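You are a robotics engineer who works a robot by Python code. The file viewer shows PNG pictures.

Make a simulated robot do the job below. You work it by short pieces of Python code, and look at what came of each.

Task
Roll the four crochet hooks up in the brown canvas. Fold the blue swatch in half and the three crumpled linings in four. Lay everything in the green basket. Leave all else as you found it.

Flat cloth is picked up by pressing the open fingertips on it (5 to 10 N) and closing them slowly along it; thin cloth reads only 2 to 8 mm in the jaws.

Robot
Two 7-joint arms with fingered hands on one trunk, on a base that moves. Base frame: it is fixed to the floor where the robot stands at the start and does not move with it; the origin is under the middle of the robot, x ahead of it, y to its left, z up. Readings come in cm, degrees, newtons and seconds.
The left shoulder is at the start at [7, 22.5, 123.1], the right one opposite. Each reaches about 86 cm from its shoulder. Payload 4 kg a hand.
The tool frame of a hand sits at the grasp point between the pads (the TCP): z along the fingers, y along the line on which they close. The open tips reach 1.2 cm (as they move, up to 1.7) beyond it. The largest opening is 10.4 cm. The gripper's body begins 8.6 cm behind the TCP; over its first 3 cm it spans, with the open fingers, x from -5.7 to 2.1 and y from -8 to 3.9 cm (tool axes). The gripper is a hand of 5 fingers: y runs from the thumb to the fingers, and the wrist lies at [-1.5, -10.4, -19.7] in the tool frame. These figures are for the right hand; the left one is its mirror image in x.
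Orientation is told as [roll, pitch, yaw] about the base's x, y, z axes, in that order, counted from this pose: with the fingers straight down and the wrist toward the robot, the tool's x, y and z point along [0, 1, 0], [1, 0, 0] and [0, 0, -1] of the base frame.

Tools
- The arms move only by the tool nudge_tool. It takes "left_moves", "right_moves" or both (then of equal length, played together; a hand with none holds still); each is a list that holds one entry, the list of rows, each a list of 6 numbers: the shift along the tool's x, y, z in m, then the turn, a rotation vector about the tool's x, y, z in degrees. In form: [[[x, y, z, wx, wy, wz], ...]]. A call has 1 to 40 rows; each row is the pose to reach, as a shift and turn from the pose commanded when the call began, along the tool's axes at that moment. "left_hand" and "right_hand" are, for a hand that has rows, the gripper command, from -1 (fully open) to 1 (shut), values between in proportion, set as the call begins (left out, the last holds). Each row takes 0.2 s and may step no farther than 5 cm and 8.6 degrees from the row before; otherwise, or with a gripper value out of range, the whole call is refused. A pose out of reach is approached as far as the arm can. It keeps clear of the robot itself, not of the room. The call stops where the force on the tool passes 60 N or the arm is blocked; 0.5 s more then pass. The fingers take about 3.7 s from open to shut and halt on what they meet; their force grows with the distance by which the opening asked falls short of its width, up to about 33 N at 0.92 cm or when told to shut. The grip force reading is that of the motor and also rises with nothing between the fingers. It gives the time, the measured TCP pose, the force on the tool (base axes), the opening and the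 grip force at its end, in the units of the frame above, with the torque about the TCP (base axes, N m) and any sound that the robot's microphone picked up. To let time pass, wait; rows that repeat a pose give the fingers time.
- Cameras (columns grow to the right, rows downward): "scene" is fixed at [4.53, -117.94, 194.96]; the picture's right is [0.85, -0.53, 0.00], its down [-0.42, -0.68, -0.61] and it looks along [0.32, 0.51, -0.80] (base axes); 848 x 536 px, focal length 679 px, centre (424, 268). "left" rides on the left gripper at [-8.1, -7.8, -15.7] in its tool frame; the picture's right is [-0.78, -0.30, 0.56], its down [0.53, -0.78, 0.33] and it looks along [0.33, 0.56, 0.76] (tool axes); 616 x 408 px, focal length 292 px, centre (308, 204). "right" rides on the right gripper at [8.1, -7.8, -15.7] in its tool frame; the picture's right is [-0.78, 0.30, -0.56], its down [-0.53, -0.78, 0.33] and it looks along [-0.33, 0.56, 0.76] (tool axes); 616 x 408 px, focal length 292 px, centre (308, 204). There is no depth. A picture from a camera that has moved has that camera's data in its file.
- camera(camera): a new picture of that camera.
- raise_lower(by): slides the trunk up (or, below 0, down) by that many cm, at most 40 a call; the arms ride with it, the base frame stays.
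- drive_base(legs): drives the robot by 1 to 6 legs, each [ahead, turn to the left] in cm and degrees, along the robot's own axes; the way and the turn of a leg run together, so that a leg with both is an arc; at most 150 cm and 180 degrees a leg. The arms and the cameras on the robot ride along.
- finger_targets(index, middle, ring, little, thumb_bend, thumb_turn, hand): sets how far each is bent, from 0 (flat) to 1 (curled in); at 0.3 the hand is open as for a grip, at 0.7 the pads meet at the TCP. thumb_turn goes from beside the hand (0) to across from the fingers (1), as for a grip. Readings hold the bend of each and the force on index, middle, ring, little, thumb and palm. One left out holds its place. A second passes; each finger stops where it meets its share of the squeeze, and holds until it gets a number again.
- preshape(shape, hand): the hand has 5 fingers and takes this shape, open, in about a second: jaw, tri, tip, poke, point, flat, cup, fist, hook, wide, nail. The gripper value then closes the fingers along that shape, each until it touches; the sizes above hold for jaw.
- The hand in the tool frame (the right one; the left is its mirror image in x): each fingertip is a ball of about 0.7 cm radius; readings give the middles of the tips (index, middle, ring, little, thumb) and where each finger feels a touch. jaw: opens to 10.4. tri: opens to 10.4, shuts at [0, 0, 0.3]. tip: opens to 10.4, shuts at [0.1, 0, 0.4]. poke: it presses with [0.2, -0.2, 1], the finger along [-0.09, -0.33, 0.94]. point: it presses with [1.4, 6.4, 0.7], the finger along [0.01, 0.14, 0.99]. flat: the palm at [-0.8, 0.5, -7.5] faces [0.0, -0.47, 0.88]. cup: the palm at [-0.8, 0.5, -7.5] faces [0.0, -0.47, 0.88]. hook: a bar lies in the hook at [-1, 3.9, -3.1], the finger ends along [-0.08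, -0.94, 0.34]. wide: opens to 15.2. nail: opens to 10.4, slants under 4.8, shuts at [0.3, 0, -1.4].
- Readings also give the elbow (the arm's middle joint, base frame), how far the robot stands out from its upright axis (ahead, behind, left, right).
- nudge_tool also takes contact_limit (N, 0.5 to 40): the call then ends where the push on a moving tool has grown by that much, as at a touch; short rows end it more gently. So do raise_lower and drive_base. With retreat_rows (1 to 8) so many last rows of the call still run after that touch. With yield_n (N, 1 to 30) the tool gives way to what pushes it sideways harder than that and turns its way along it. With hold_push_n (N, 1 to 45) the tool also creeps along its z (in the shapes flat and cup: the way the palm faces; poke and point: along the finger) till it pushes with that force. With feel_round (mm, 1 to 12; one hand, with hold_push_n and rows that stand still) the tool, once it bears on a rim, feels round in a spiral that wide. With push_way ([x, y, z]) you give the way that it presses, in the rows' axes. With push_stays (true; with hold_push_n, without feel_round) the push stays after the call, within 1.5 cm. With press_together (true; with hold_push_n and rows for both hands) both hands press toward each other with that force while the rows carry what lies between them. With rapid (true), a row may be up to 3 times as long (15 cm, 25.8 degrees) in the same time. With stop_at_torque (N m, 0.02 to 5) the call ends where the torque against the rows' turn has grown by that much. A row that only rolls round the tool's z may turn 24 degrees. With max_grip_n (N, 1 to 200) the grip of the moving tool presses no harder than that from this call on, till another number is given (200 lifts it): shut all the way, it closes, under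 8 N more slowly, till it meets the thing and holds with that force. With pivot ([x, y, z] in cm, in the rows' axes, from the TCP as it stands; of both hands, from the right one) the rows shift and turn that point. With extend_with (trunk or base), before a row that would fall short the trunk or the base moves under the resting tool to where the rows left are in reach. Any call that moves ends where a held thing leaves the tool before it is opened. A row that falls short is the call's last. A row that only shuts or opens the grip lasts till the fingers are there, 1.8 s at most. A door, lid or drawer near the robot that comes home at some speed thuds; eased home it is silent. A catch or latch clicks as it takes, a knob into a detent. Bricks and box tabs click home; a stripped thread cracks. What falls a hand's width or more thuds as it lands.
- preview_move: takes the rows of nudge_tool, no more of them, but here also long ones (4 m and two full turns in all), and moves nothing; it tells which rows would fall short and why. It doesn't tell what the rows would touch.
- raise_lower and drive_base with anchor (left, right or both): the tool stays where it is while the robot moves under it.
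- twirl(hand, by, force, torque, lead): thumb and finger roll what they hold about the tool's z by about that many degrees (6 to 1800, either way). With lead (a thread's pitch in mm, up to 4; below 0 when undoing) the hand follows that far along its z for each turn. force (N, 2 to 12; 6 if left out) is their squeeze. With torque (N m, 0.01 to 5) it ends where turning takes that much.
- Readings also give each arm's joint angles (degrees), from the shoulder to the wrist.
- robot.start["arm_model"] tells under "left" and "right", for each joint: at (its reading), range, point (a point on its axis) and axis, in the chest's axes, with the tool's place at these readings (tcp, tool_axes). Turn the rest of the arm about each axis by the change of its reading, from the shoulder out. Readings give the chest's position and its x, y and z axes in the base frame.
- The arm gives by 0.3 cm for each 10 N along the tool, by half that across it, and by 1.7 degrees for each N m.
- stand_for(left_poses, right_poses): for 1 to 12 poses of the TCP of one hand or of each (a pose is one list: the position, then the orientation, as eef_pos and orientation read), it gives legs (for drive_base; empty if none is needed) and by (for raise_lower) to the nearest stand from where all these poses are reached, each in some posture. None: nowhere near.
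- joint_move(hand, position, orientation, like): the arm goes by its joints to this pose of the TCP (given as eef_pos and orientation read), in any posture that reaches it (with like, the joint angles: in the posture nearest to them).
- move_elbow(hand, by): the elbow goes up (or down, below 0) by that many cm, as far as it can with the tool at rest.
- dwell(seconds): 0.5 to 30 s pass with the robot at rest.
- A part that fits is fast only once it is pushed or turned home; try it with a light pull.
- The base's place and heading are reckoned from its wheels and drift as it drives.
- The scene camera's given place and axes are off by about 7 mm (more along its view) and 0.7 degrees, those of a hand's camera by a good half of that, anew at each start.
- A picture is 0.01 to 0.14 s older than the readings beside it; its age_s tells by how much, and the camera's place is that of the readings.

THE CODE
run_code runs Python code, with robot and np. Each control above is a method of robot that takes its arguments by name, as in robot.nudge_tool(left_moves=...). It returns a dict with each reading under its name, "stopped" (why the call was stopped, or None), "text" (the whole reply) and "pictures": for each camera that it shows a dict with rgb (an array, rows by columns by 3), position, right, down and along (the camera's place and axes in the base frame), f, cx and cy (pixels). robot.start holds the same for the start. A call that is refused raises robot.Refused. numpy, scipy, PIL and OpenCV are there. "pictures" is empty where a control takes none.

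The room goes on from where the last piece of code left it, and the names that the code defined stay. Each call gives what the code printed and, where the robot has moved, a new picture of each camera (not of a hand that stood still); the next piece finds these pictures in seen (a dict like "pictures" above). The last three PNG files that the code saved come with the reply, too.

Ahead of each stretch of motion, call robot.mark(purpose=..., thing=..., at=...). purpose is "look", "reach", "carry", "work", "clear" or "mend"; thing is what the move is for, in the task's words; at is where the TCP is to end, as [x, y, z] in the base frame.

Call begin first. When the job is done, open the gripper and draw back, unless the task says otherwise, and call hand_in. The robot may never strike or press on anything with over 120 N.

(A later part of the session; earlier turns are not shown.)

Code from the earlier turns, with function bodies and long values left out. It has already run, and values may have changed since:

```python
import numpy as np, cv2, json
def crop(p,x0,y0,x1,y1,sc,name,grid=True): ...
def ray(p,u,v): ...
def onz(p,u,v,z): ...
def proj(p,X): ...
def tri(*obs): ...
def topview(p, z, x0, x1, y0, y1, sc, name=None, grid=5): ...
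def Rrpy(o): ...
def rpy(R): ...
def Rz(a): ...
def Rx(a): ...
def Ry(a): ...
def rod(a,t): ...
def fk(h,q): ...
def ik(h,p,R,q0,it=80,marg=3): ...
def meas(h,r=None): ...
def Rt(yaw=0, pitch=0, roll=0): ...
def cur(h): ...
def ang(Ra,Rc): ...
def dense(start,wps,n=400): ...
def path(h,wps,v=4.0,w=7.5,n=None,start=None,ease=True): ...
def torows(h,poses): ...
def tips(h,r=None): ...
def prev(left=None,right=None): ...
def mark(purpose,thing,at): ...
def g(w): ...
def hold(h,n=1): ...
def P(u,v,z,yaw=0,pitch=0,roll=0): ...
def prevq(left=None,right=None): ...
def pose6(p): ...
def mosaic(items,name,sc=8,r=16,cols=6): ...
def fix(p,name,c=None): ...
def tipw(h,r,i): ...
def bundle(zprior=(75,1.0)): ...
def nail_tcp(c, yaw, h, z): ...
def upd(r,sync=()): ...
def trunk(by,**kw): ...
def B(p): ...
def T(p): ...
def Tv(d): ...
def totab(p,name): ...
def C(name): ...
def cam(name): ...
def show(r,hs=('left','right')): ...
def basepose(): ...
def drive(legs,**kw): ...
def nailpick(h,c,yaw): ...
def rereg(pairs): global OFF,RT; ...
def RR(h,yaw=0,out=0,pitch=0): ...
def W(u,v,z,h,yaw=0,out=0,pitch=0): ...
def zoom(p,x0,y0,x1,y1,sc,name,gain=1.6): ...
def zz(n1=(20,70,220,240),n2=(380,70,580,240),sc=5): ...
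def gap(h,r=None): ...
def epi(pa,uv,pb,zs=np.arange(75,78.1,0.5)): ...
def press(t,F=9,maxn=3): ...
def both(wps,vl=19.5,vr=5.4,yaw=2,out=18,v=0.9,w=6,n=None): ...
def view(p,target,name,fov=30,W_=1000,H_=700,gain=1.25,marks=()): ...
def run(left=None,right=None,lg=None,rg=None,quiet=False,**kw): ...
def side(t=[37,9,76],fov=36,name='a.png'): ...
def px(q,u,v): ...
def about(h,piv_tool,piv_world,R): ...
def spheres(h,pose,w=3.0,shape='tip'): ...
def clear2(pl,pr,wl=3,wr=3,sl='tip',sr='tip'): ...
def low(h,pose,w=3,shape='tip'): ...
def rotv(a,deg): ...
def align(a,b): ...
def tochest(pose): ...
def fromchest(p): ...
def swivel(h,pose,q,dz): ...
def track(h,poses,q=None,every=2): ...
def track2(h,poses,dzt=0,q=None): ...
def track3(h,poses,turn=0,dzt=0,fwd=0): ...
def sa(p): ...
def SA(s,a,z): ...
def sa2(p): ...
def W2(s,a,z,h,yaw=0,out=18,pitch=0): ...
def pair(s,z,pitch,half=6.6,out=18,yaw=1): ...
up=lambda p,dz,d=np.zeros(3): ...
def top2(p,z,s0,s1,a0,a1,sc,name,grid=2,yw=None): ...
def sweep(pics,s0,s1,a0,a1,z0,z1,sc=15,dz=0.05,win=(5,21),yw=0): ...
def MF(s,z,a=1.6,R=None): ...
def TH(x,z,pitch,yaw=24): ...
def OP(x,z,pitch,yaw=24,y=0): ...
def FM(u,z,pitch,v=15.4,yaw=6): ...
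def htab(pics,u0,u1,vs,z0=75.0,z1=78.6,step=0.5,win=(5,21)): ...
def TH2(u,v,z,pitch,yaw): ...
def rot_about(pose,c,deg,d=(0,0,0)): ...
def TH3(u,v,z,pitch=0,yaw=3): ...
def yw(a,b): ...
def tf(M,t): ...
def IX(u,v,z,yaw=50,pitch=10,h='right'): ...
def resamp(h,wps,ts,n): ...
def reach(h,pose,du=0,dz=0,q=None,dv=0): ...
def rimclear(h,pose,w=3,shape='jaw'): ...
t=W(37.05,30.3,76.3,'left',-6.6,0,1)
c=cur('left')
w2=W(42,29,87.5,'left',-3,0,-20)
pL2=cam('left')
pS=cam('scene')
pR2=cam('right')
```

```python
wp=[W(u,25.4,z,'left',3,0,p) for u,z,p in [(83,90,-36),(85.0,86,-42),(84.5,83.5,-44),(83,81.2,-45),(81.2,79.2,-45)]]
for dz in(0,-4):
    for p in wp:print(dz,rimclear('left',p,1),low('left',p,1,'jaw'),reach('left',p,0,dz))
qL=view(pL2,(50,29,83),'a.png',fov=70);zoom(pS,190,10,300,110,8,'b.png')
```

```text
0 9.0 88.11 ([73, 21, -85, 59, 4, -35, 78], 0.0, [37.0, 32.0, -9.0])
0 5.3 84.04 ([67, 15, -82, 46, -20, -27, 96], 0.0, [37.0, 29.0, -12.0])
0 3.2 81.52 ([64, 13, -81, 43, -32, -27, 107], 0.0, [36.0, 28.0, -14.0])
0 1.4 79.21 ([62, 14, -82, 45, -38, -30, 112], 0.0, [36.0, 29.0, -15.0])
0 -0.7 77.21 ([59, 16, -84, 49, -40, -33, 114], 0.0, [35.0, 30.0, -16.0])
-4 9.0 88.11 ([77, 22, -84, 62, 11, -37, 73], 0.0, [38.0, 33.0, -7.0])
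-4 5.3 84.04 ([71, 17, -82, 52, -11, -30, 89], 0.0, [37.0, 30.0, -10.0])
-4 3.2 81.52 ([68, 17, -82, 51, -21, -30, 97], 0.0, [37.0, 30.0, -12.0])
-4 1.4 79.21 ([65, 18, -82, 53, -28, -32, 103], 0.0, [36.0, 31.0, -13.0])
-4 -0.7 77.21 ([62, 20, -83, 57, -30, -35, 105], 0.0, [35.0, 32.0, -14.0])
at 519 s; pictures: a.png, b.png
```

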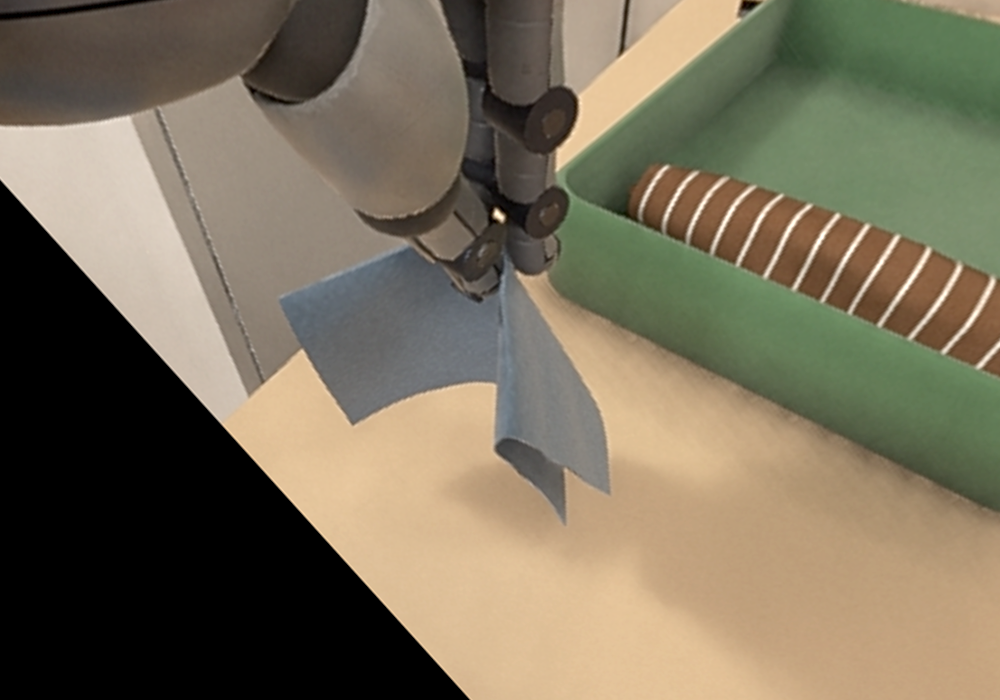

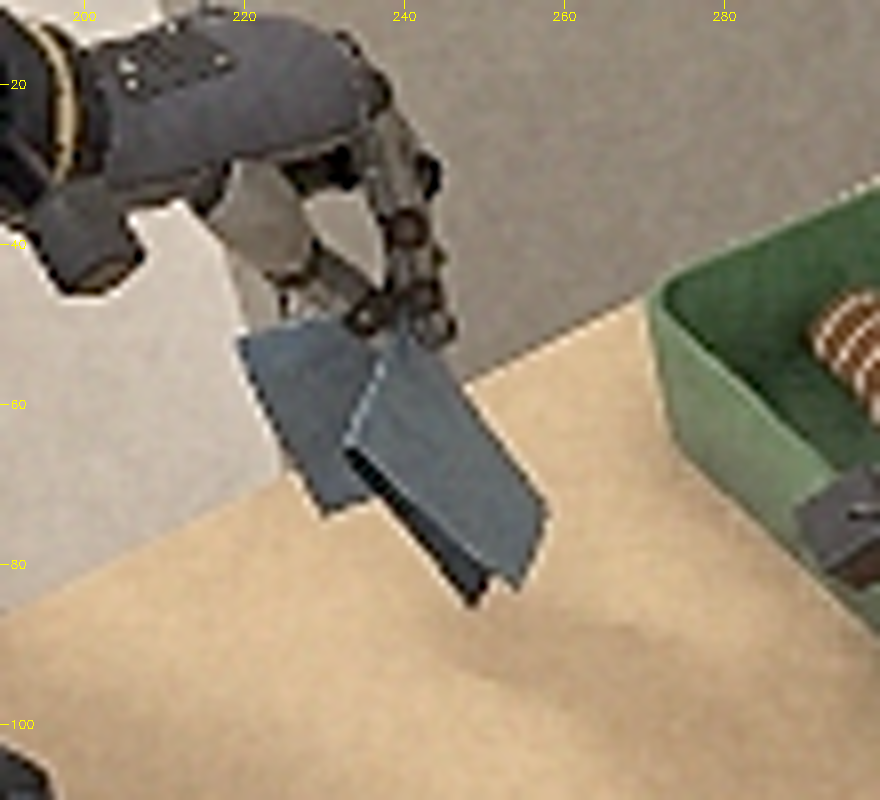

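```python
c=cur('left');SW=[]
for a,b in [((279,298),(219.2,51.7)),((353,424),(229.7,73.5)),((497,447),(232.5,64.5)),((565,524),(248.3,85)),((610,493),(253.3,82.7))]:
    X,res=tri((qL,*a),(pS,*b));t_=c[1].T@(X-c[0]);SW.append(t_);print(X,res,t_.round(1))
SW=np.array(SW)
wp=[W(u,25.4,z,'left',3,0,p) for u,z,p in [(82,90,-34),(85.0,86,-40),(84.3,83.5,-40),(82.3,81.2,-37),(80.3,79.6,-34)]]
for p in wp:print(rimclear('left',p,1),reach('left',p),(p[0]+SW@p[1].T).round(1).tolist())
```

```text
[46.04 33.54 85.92] [0.03, 0.03] [ 4.5 -3.9 -0.1]
[47.61 33.95 78.04] [0.1, 0.1] [ 4.9 -5.1  7.9]
[45.22 25.82 86.36] [0.16, 0.16] [-3.2 -5.  -0.8]
[48.05 25.25 78.92] [0.01, 0.01] [-3.8 -4.9  7.2]
[49.33 24.46 79.57] [0.08, 0.08] [-4.6 -3.5  7. ]
9.0 ([74, 22, -85, 62, 8, -37, 76], 0.0, [37.0, 33.0, -9.0]) [[78.9, 30.1, 88.0], [82.4, 30.6, 80.8], [77.3, 22.5, 87.8], [81.8, 21.9, 81.2], [82.8, 21.0, 82.1]]
5.3 ([69, 15, -83, 45, -14, -27, 92], 0.0, [37.0, 29.0, -12.0]) [[82.1, 30.1, 83.7], [86.3, 30.6, 76.8], [80.6, 22.5, 83.3], [85.7, 21.9, 77.3], [86.6, 21.0, 78.3]]
3.1 ([66, 14, -83, 44, -19, -27, 97], 0.0, [37.0, 29.0, -13.0]) [[81.4, 30.1, 81.2], [85.6, 30.6, 74.3], [79.9, 22.5, 80.8], [85.0, 21.9, 74.8], [85.9, 21.0, 75.8]]
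1.8 ([65, 16, -84, 49, -15, -29, 94], 0.0, [36.0, 30.0, -13.0]) [[79.3, 30.1, 79.0], [83.2, 30.6, 72.0], [77.7, 22.5, 78.8], [82.6, 21.9, 72.4], [83.5, 21.0, 73.4]]
1.8 ([64, 19, -86, 55, -10, -32, 91], 0.0, [36.0, 31.0, -14.0]) [[77.2, 30.1, 77.6], [80.7, 30.6, 70.4], [75.6, 22.5, 77.4], [80.1, 21.9, 70.8], [81.1, 21.0, 71.7]]
at 519 s; pictures: none, as the robot has not moved
```

```python
wp=[W(58,28,92,'left',0,0,-25),W(76,25.8,92.5,'left',3,0,-34),W(83.3,25.3,88.5,'left',3,0,-40),W(83.6,25.3,85.6,'left',3,0,-41)]
mark('carry','blue swatch to the green basket',[78,25.3,79.6])
r=run(left=path('left',wp,v=2.6),lg=1,max_grip_n=2.5)
print(tips('left').round(2))
pL2=cam('left');pS=cam('scene');pR2=cam('right')
qL=view(pL2,(84,25,80),'a.png',fov=70);zoom(pS,270,0,410,100,7,'b.png');qR=view(pR2,(82,24,80),'c.png',fov=40)
```

```text
t 522.9 stopped: None chest z 113.91
  left uvz [83.44 25.2  85.73] rpy [  2.6 -41.   -4.2] F [1.  1.1 0.5] w 0.0 gf 2.7 ff [0.0, 0.0, 0.0, 0.0, 0.0, 0.0]
    idx [83.74 24.12 85.6 ] thb [83.13 25.28 84.65] mid [84.1 26.  85.5] q [66, 17, -80, 52, -17, -30, 92] elb [ 36.  42. 101.]
  | stops so far: 1
[[83.74 24.12 85.6 ]
 [84.09 25.95 85.5 ]
 [79.19 27.8  89.95]
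 [78.75 28.92 90.33]
 [83.13 25.28 84.65]]
at 524 s; pictures: scene, left, a.png, b.png, c.png
```

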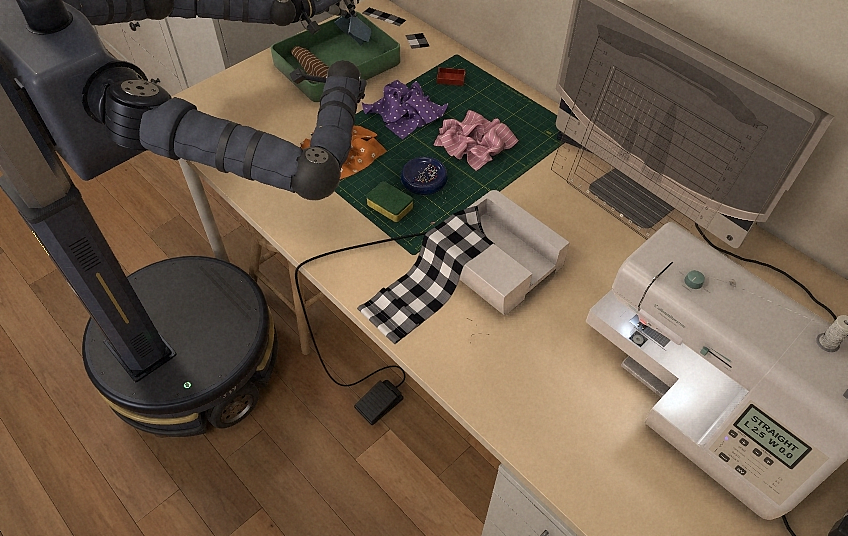

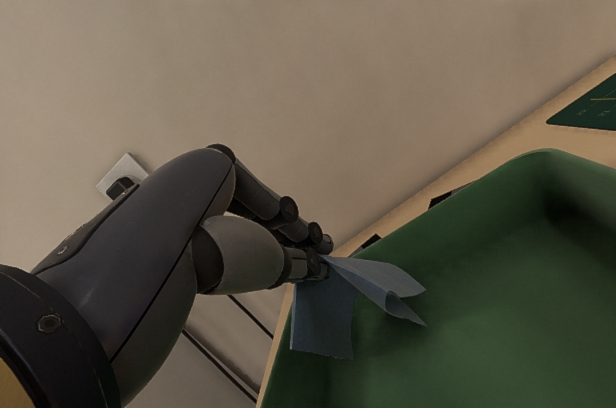

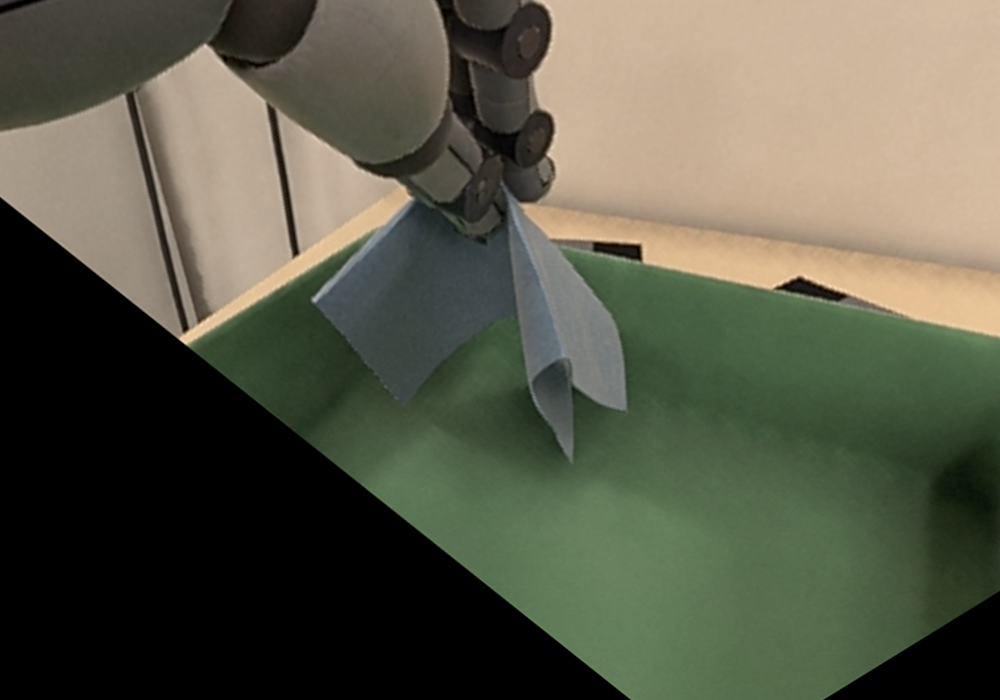

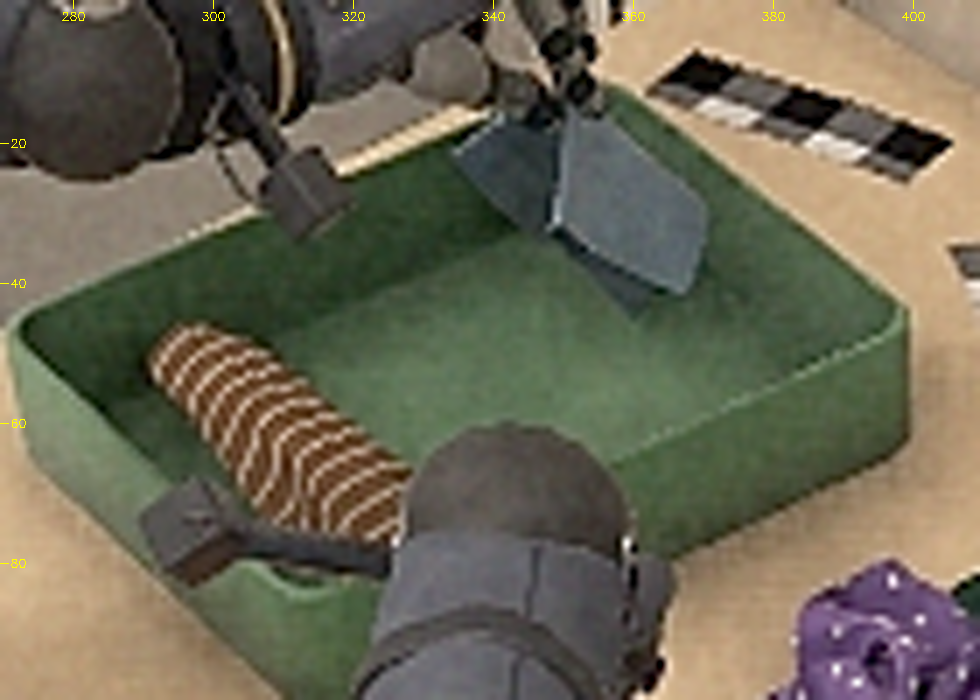

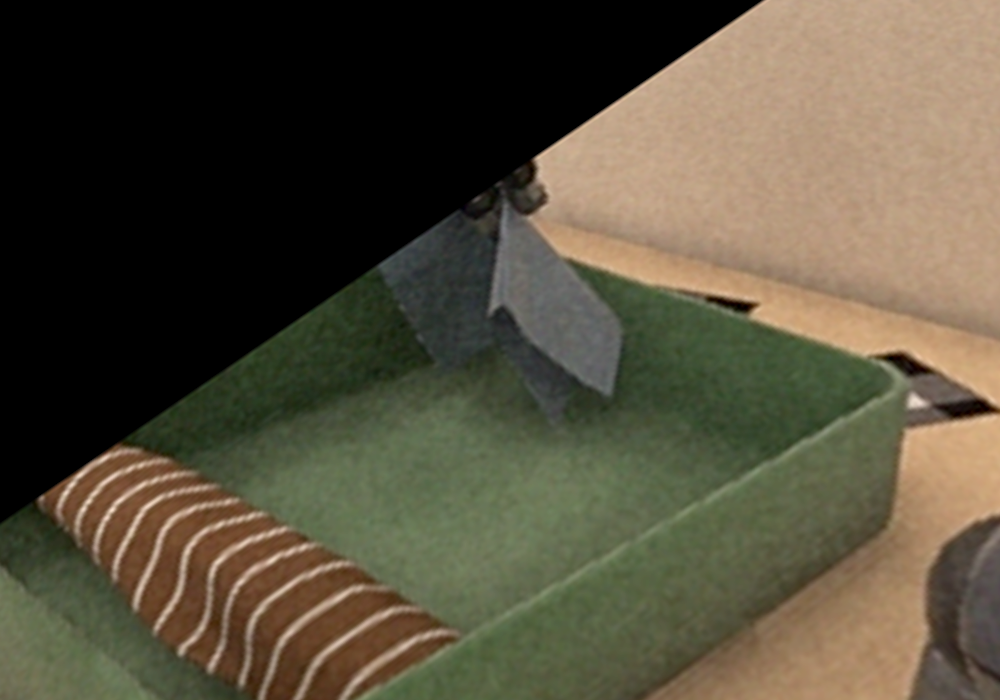

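```python
wp=[W(u,25.3,z,'left',3,0,p) for u,z,p in [(83.3,84.6,-42),(81.6,83.7,-42),(79.8,82.0,-40),(78.6,80.0,-35)]]
print([rimclear('left',p,2.5) for p in wp])
r=run(left=path('left',wp,v=0.9,w=4))
pL2=cam('left');pS=cam('scene');pR2=cam('right')
qL=view(pL2,(82,25,77),'a.png',fov=70);zoom(pS,270,0,410,100,7,'b.png');qR=view(pR2,(80,24,79),'c.png',fov=40)
```

```text
[4.6, 3.9, 2.6, 2.0]
t 528.8 stopped: None chest z 113.91
  left uvz [78.61 25.35 79.99] rpy [  2.2 -35.   -3.8] F [0.2 0.3 0.4] w 0.0 gf 2.8 ff [0.1, 0.0, 0.1, 0.0, 0.0, 0.0]
    idx [78.9  24.27 79.83] thb [78.2  25.43 78.95] mid [79.2 26.1 79.7] q [60, 22, -80, 61, -13, -35, 88] elb [34. 44. 99.]
  | stops so far: 1
at 529 s; pictures: scene, left, a.png, b.png, c.png
```

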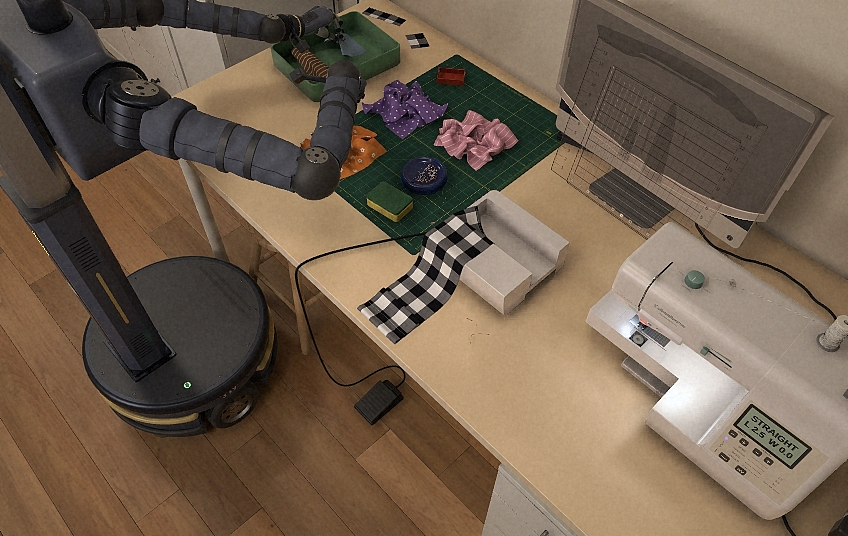

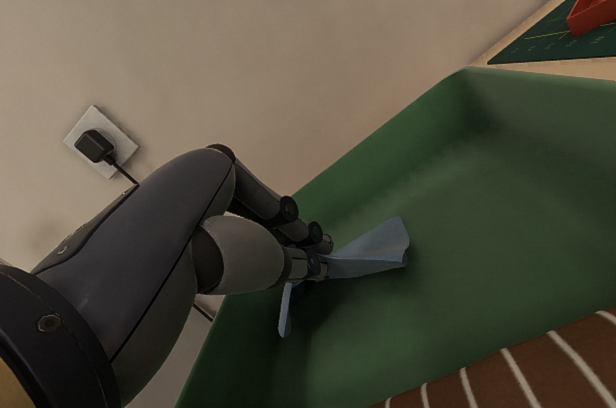

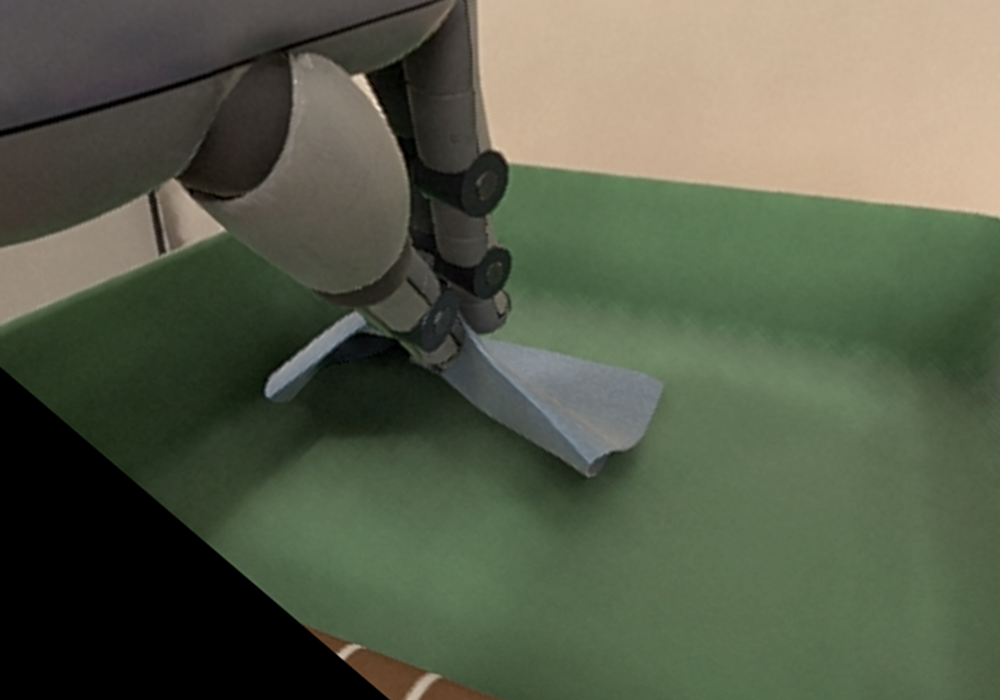

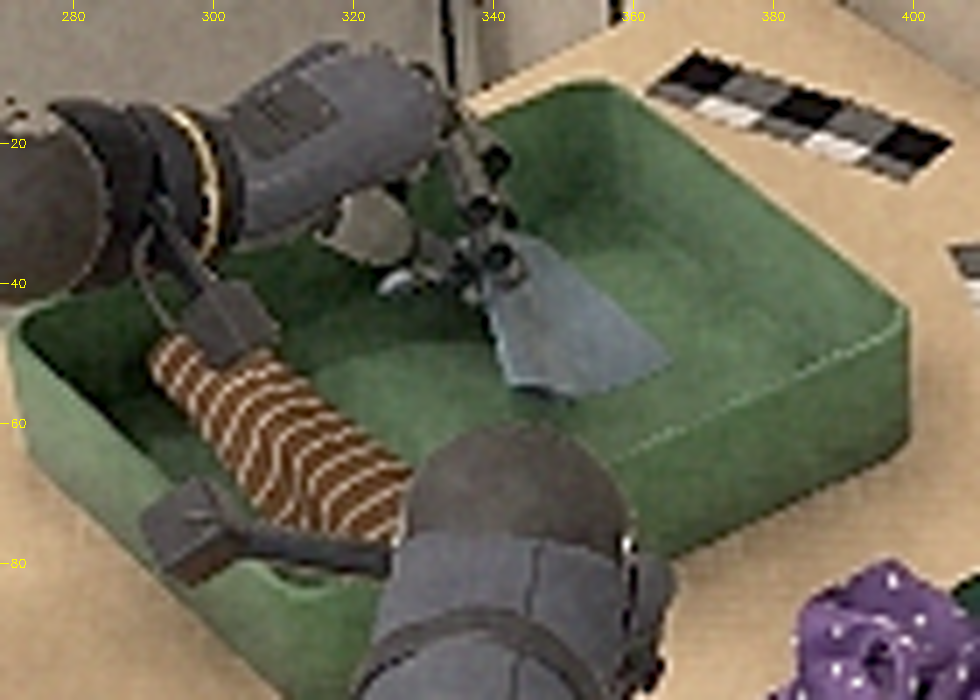

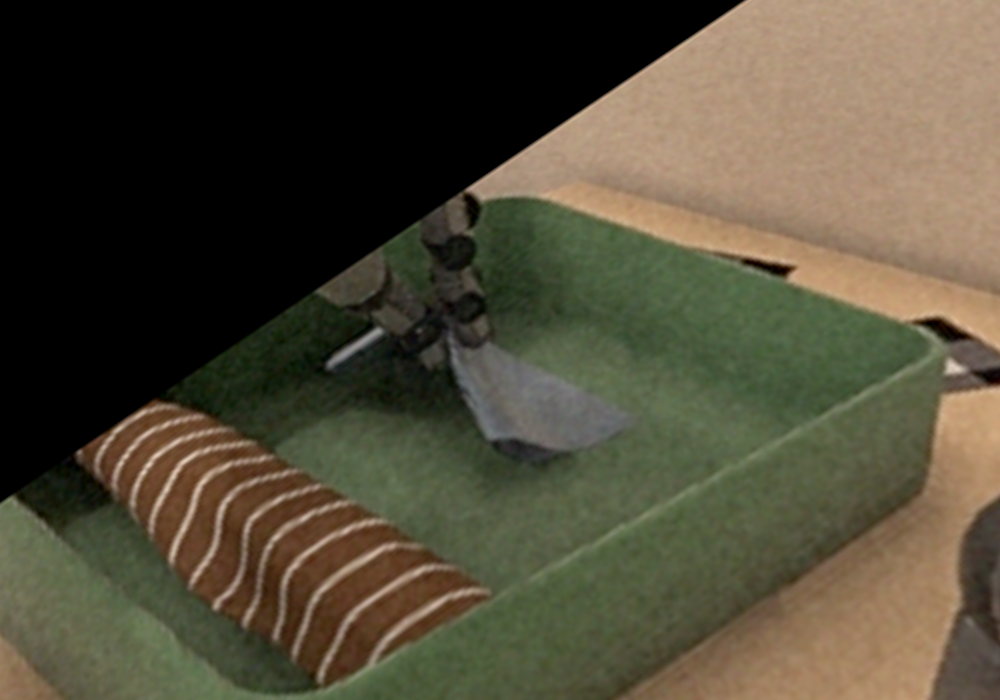

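```python
wp=[W(78.0,25.3,79.3,'left',3,0,-30)]
r=run(left=path('left',wp,n=3),quiet=True)
wp=[W(76.8,25.3,79.8,'left',3,0,-25),W(75.5,25.3,82.5,'left',3,0,-18),W(72,25.5,87,'left',3,0,-10)]
print([rimclear('left',p,3) for p in wp])
mark('clear','blue swatch',wp[-1][0])
r=run(left=hold('left',4)+path('left',wp,v=1.4,w=5),lg=g(2.6))
pL2=cam('left');pS=cam('scene');pR2=cam('right')
qL=view(pL2,(81,25,76),'a.png',fov=50);zoom(pS,270,0,410,100,7,'b.png');qR=view(pR2,(80,24,78),'c.png',fov=40)
```

```text
[2.1, 2.7, 5.9]
t 534.9 stopped: None chest z 113.87
  left uvz [72.05 25.57 87.02] rpy [  0.7 -10.3  -3. ] F [1.2 1.1 0.5] w 2.55 gf 0.0 ff [0.0, 0.0, 0.0, 0.0, 0.0, 0.0]
    idx [74.08 24.6  87.03] thb [70.09 25.59 86.41] mid [74.1 26.4 87. ] q [79, 29, -89, 78, 42, -54, 59] elb [ 36.  49. 108.]
  | stops so far: 1
at 535 s; pictures: scene, left, a.png, b.png, c.png
```

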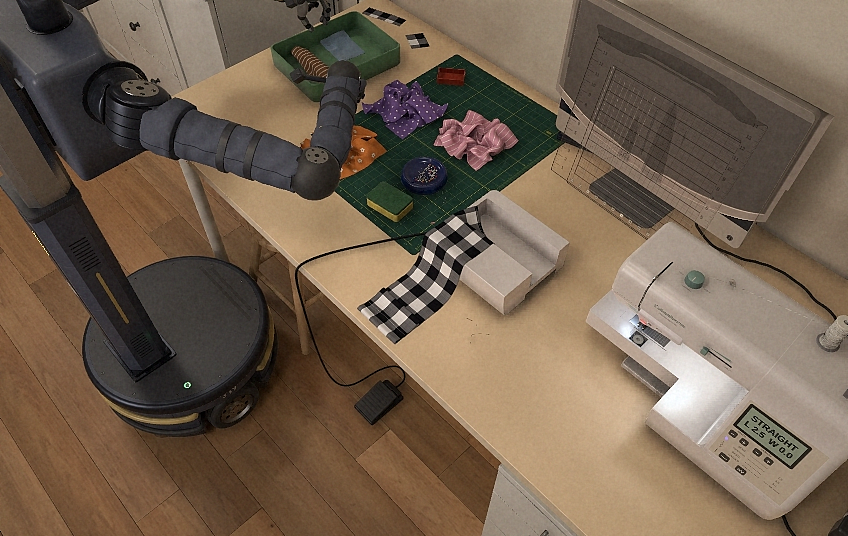

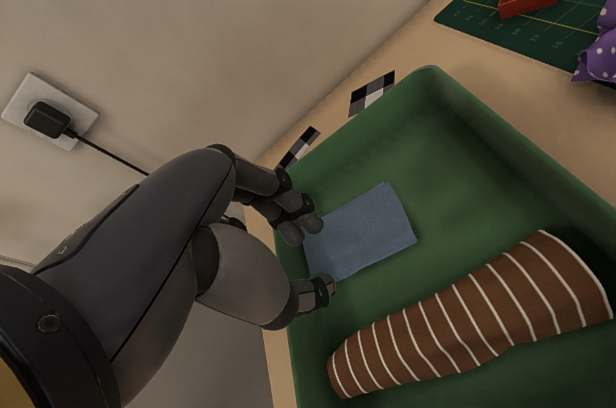

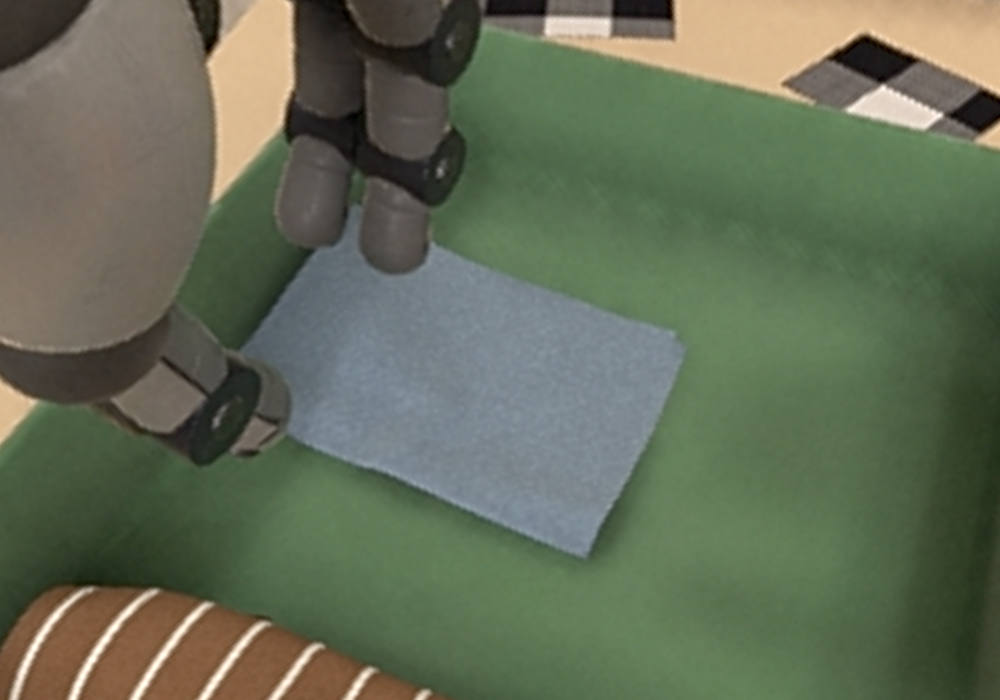

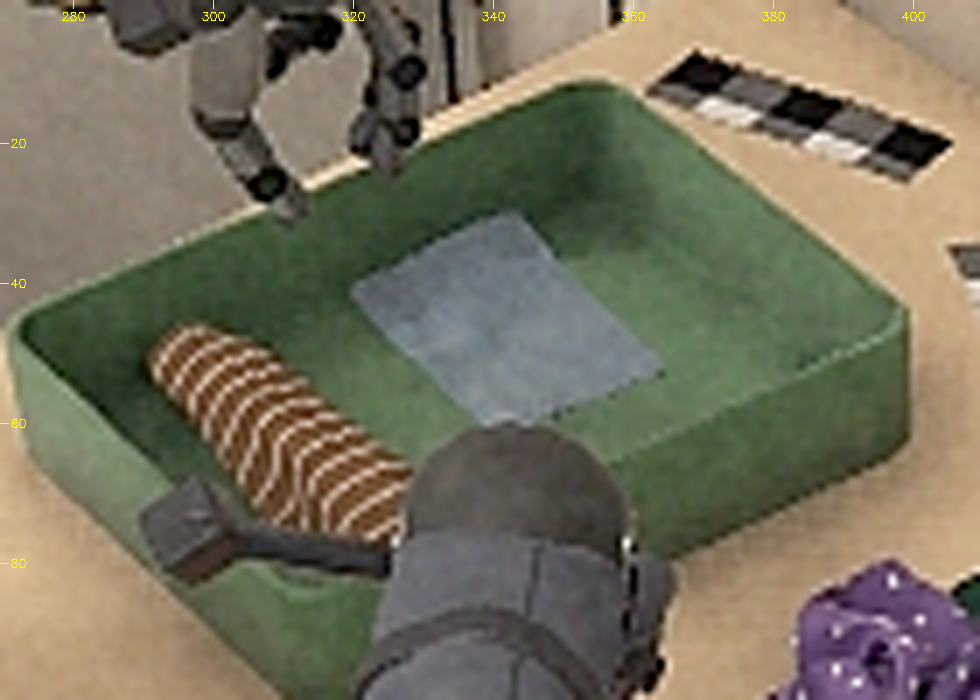

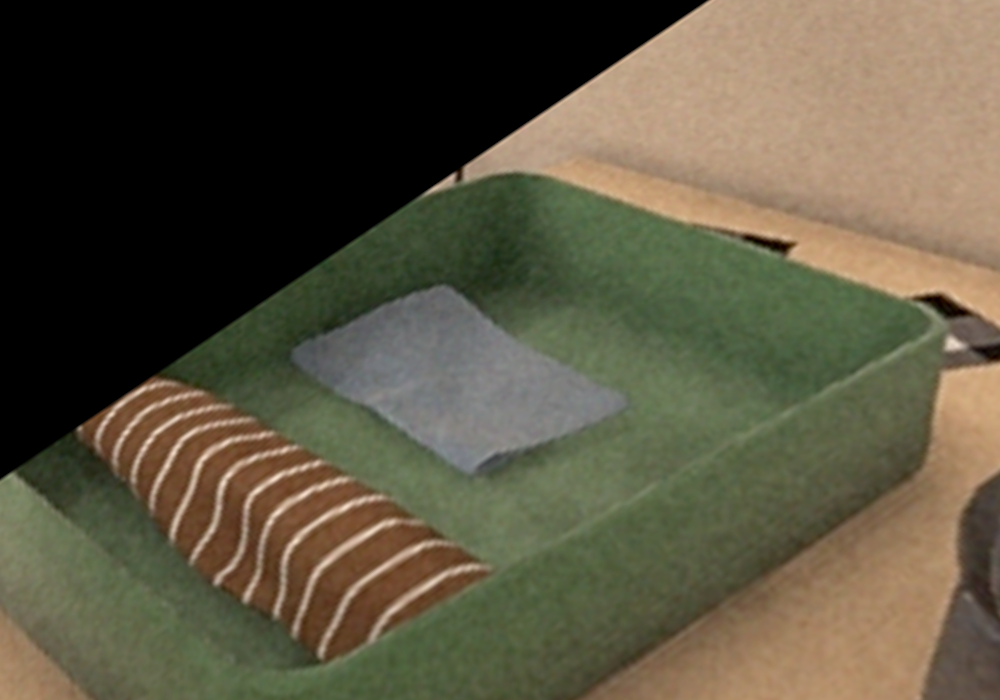

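```python
print([tri((qL,*a),(qR,*b)) for a,b in [((588,557),(472,473)),((685,350),(630,404)),((357,206),(445,286))]])
topview(pL2,75.7,58,92,8,36,26,'a.png',grid=2)
zoom(pS,290,65,530,195,5,'b.png')
zoom(pR2,80,180,360,408,4,'c.png')
```

```text
[(array([74.93, 20.5 , 76.21]), [0.08, 0.08]), (array([82.79, 19.73, 76.1 ]), [0.01, 0.01]), (array([84.  , 30.99, 77.38]), [0.06, 0.06])]
at 535 s; pictures: a.png, b.png, c.png
```

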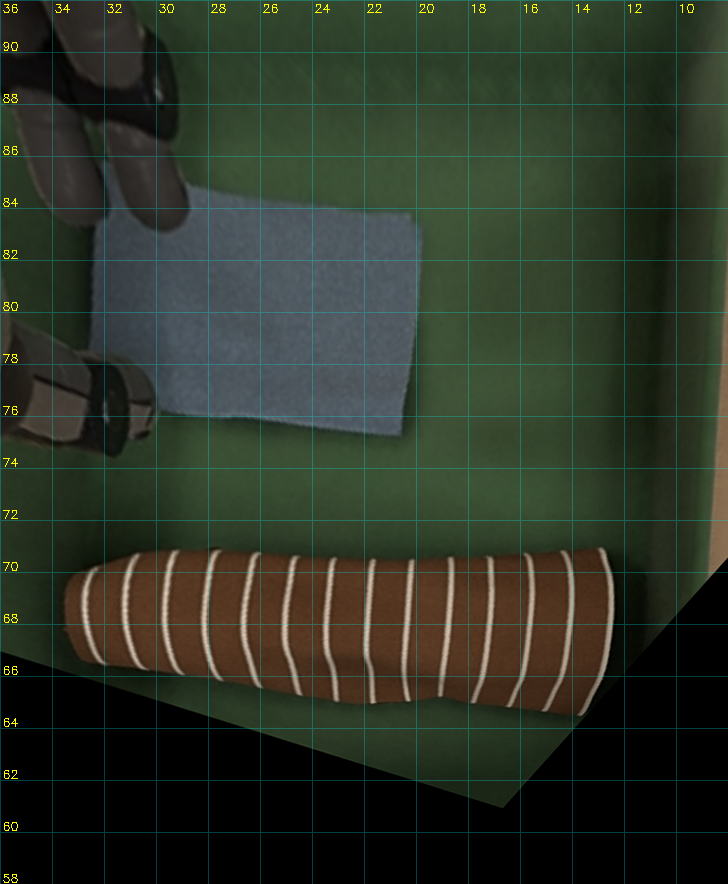

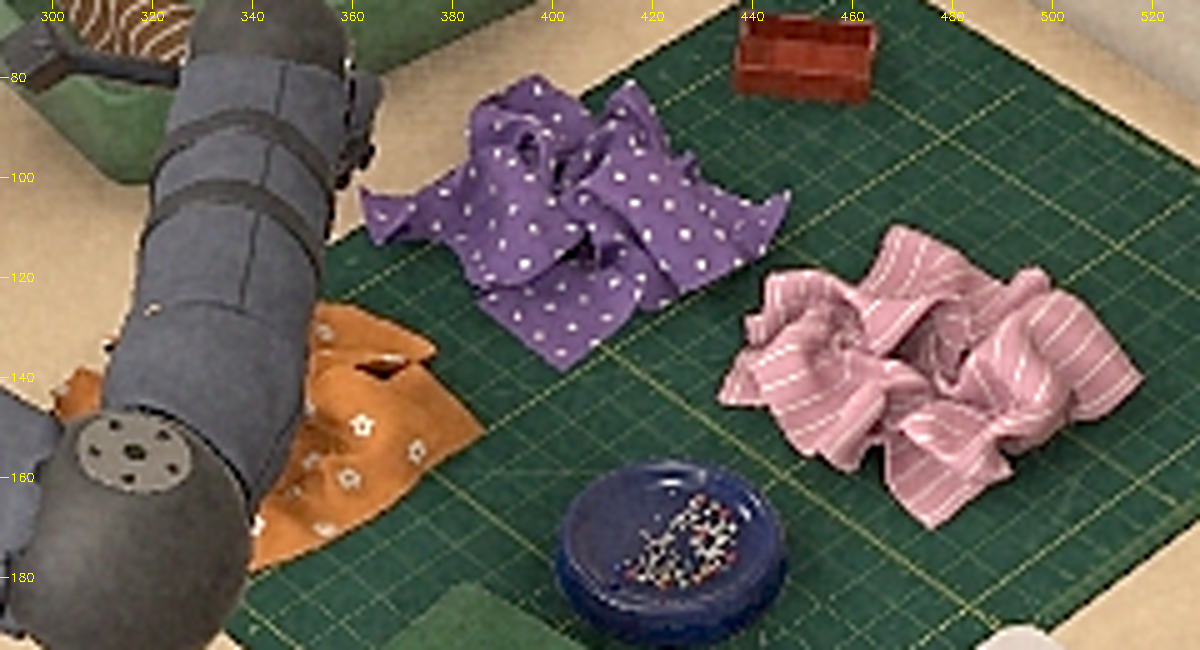

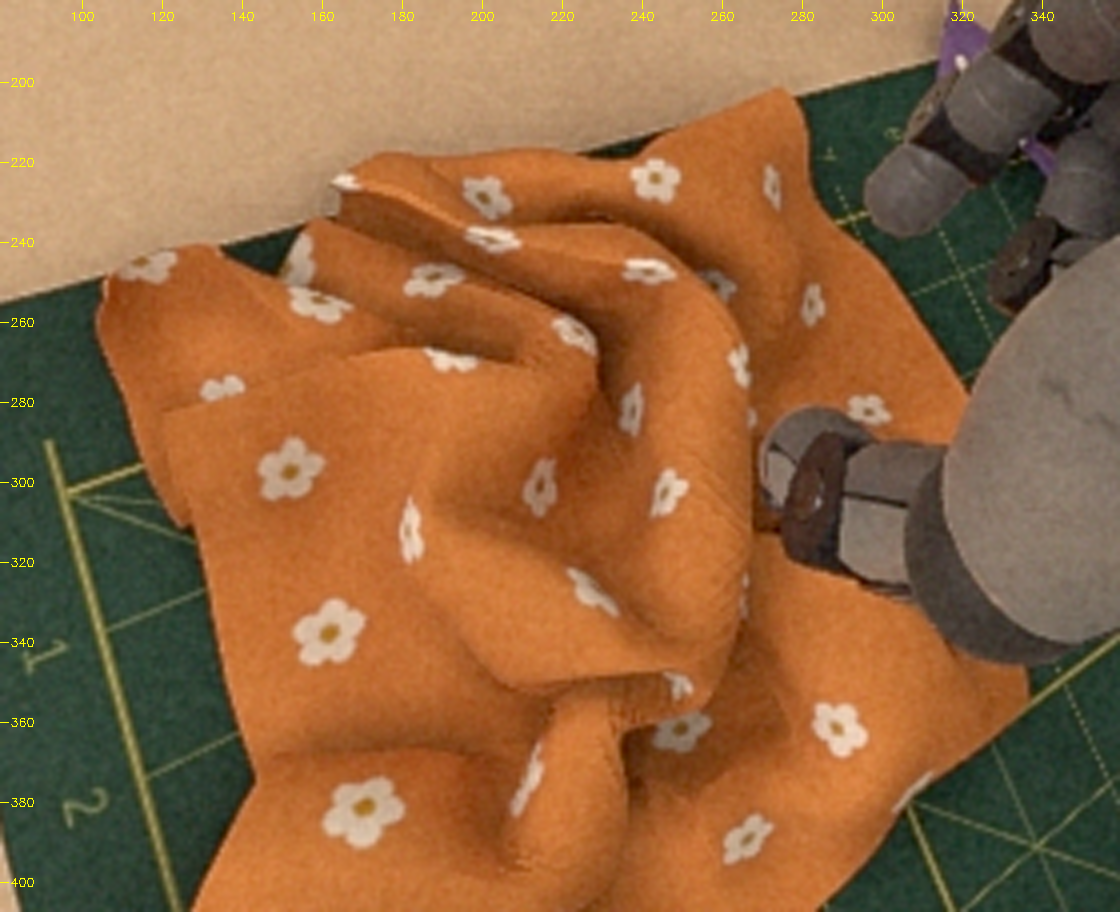

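```python
hL=W(45.5,1.5,82.5,'left',45,8,0);hR=W(42.5,-15,82.5,'right',45,8,0)
mark('reach','orange lining: near corners',hL[0])
r=upd(robot.preshape(shape='tip',hand='left'))
pl=path('left',[W(62,21,88,'left',15,3,-6),W(50,8,87,'left',36,7,0),hL],v=2.6);pr=path('right',[W(47,-12,85.5,'right',45,9,-2),hR],n=len(pl)-3);pr+=[pr[-1]]*3
print(len(pl),[clear2(a,b,5,3)[0] for a,b in zip(pl,pr)],min(rimclear('left',p,10,'tip') for p in pl));track('left',pl,every=6);track('right',pr,every=9)
```

```text
17 [20.2, 20.6, 21.1, 21.6, 21.9, 22.2, 22.2, 22.1, 21.8, 21.1, 19.4, 17.7, 15.7, 13.6, 11.3, 9.8, 9.1] 4.7
0 [ 79  30 -89  79  42 -54  59] err 0.0 elb(chest) [36. 37. -6.] wr [57. 15. -9.]
6 [ 80  36 -89 103  49 -58  56] err 0.0 elb(chest) [34. 40. -5.] wr [48. 13. -7.]
12 [ 78  25 -91 108  54 -58  54] err 0.0 elb(chest) [37. 35. -6.] wr [43.  4. -8.]
16 [ 74  18 -94 105  50 -55  53] err 0.0 elb(chest) [38. 31. -9.] wr [ 40.   0. -12.]
0 [ 67  60 -77 105  84 -46   0] err 0.0 elb(chest) [ 24. -50.  -7.] wr [ 48. -30.  -9.]
9 [ 62  78 -78 120  88 -42  -4] err 0.0 elb(chest) [ 15. -54.  -4.] wr [ 39. -36. -10.]
16 [ 59  83 -81 121  88 -38  -8] err 0.0 elb(chest) [ 12. -55.  -3.] wr [ 36. -37. -12.]
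at 536 s; pictures: scene, left
```

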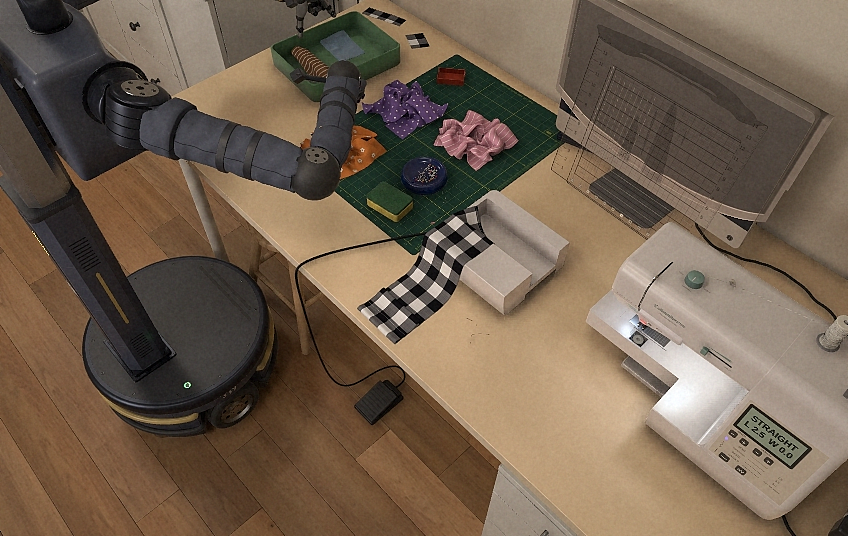

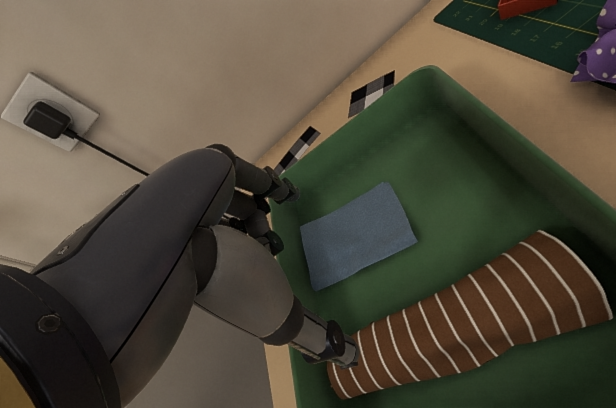

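```python
r=run(left=pl,right=pr,lg=g(2.6),rg=g(2.6))
pL2=cam('left');pS=cam('scene');pR2=cam('right')
topview(pL2,75.4,38,68,-20,6,34,'a.png',grid=2);topview(pR2,75.4,38,68,-20,6,34,'b.png',grid=2)
print(pL2['position'],pR2['position'])
```

```text
t 541.7 stopped: None chest z 113.92
  left uvz [45.48  1.55 82.46] rpy [ -8.    0.1 -44.9] F [ 0.   1.5 -0.2] w 2.57 gf 0.0 ff [0.0, 0.0, 0.0, 0.0, 0.0, 0.0]
    idx [46.91  0.12 82.03] thb [44.    2.97 82.24] mid [46.4  2.9 87. ] q [73, 18, -93, 106, 49, -55, 53] elb [ 37.  43. 105.]
  right uvz [ 42.37 -15.06  82.56] rpy [ 7.9 -0.2 44.9] F [ 0.7 -0.2  0. ] w 2.24 gf 0.0 ff [0.0, 0.0, 0.1, 0.1, 0.0, 0.1]
    idx [ 43.74 -13.64  82.2 ] thb [ 40.91 -16.57  82.31] mid [ 43.  -16.3  87. ] q [57, 83, -79, 122, 88, -37, -7] elb [ 15. -44. 111.]
  | stops so far: 1
[35.95679433  2.9648296  98.78936519] [ 33.60243882 -16.49329835  98.53695696]
at 542 s; pictures: scene, right, left, a.png, b.png
```

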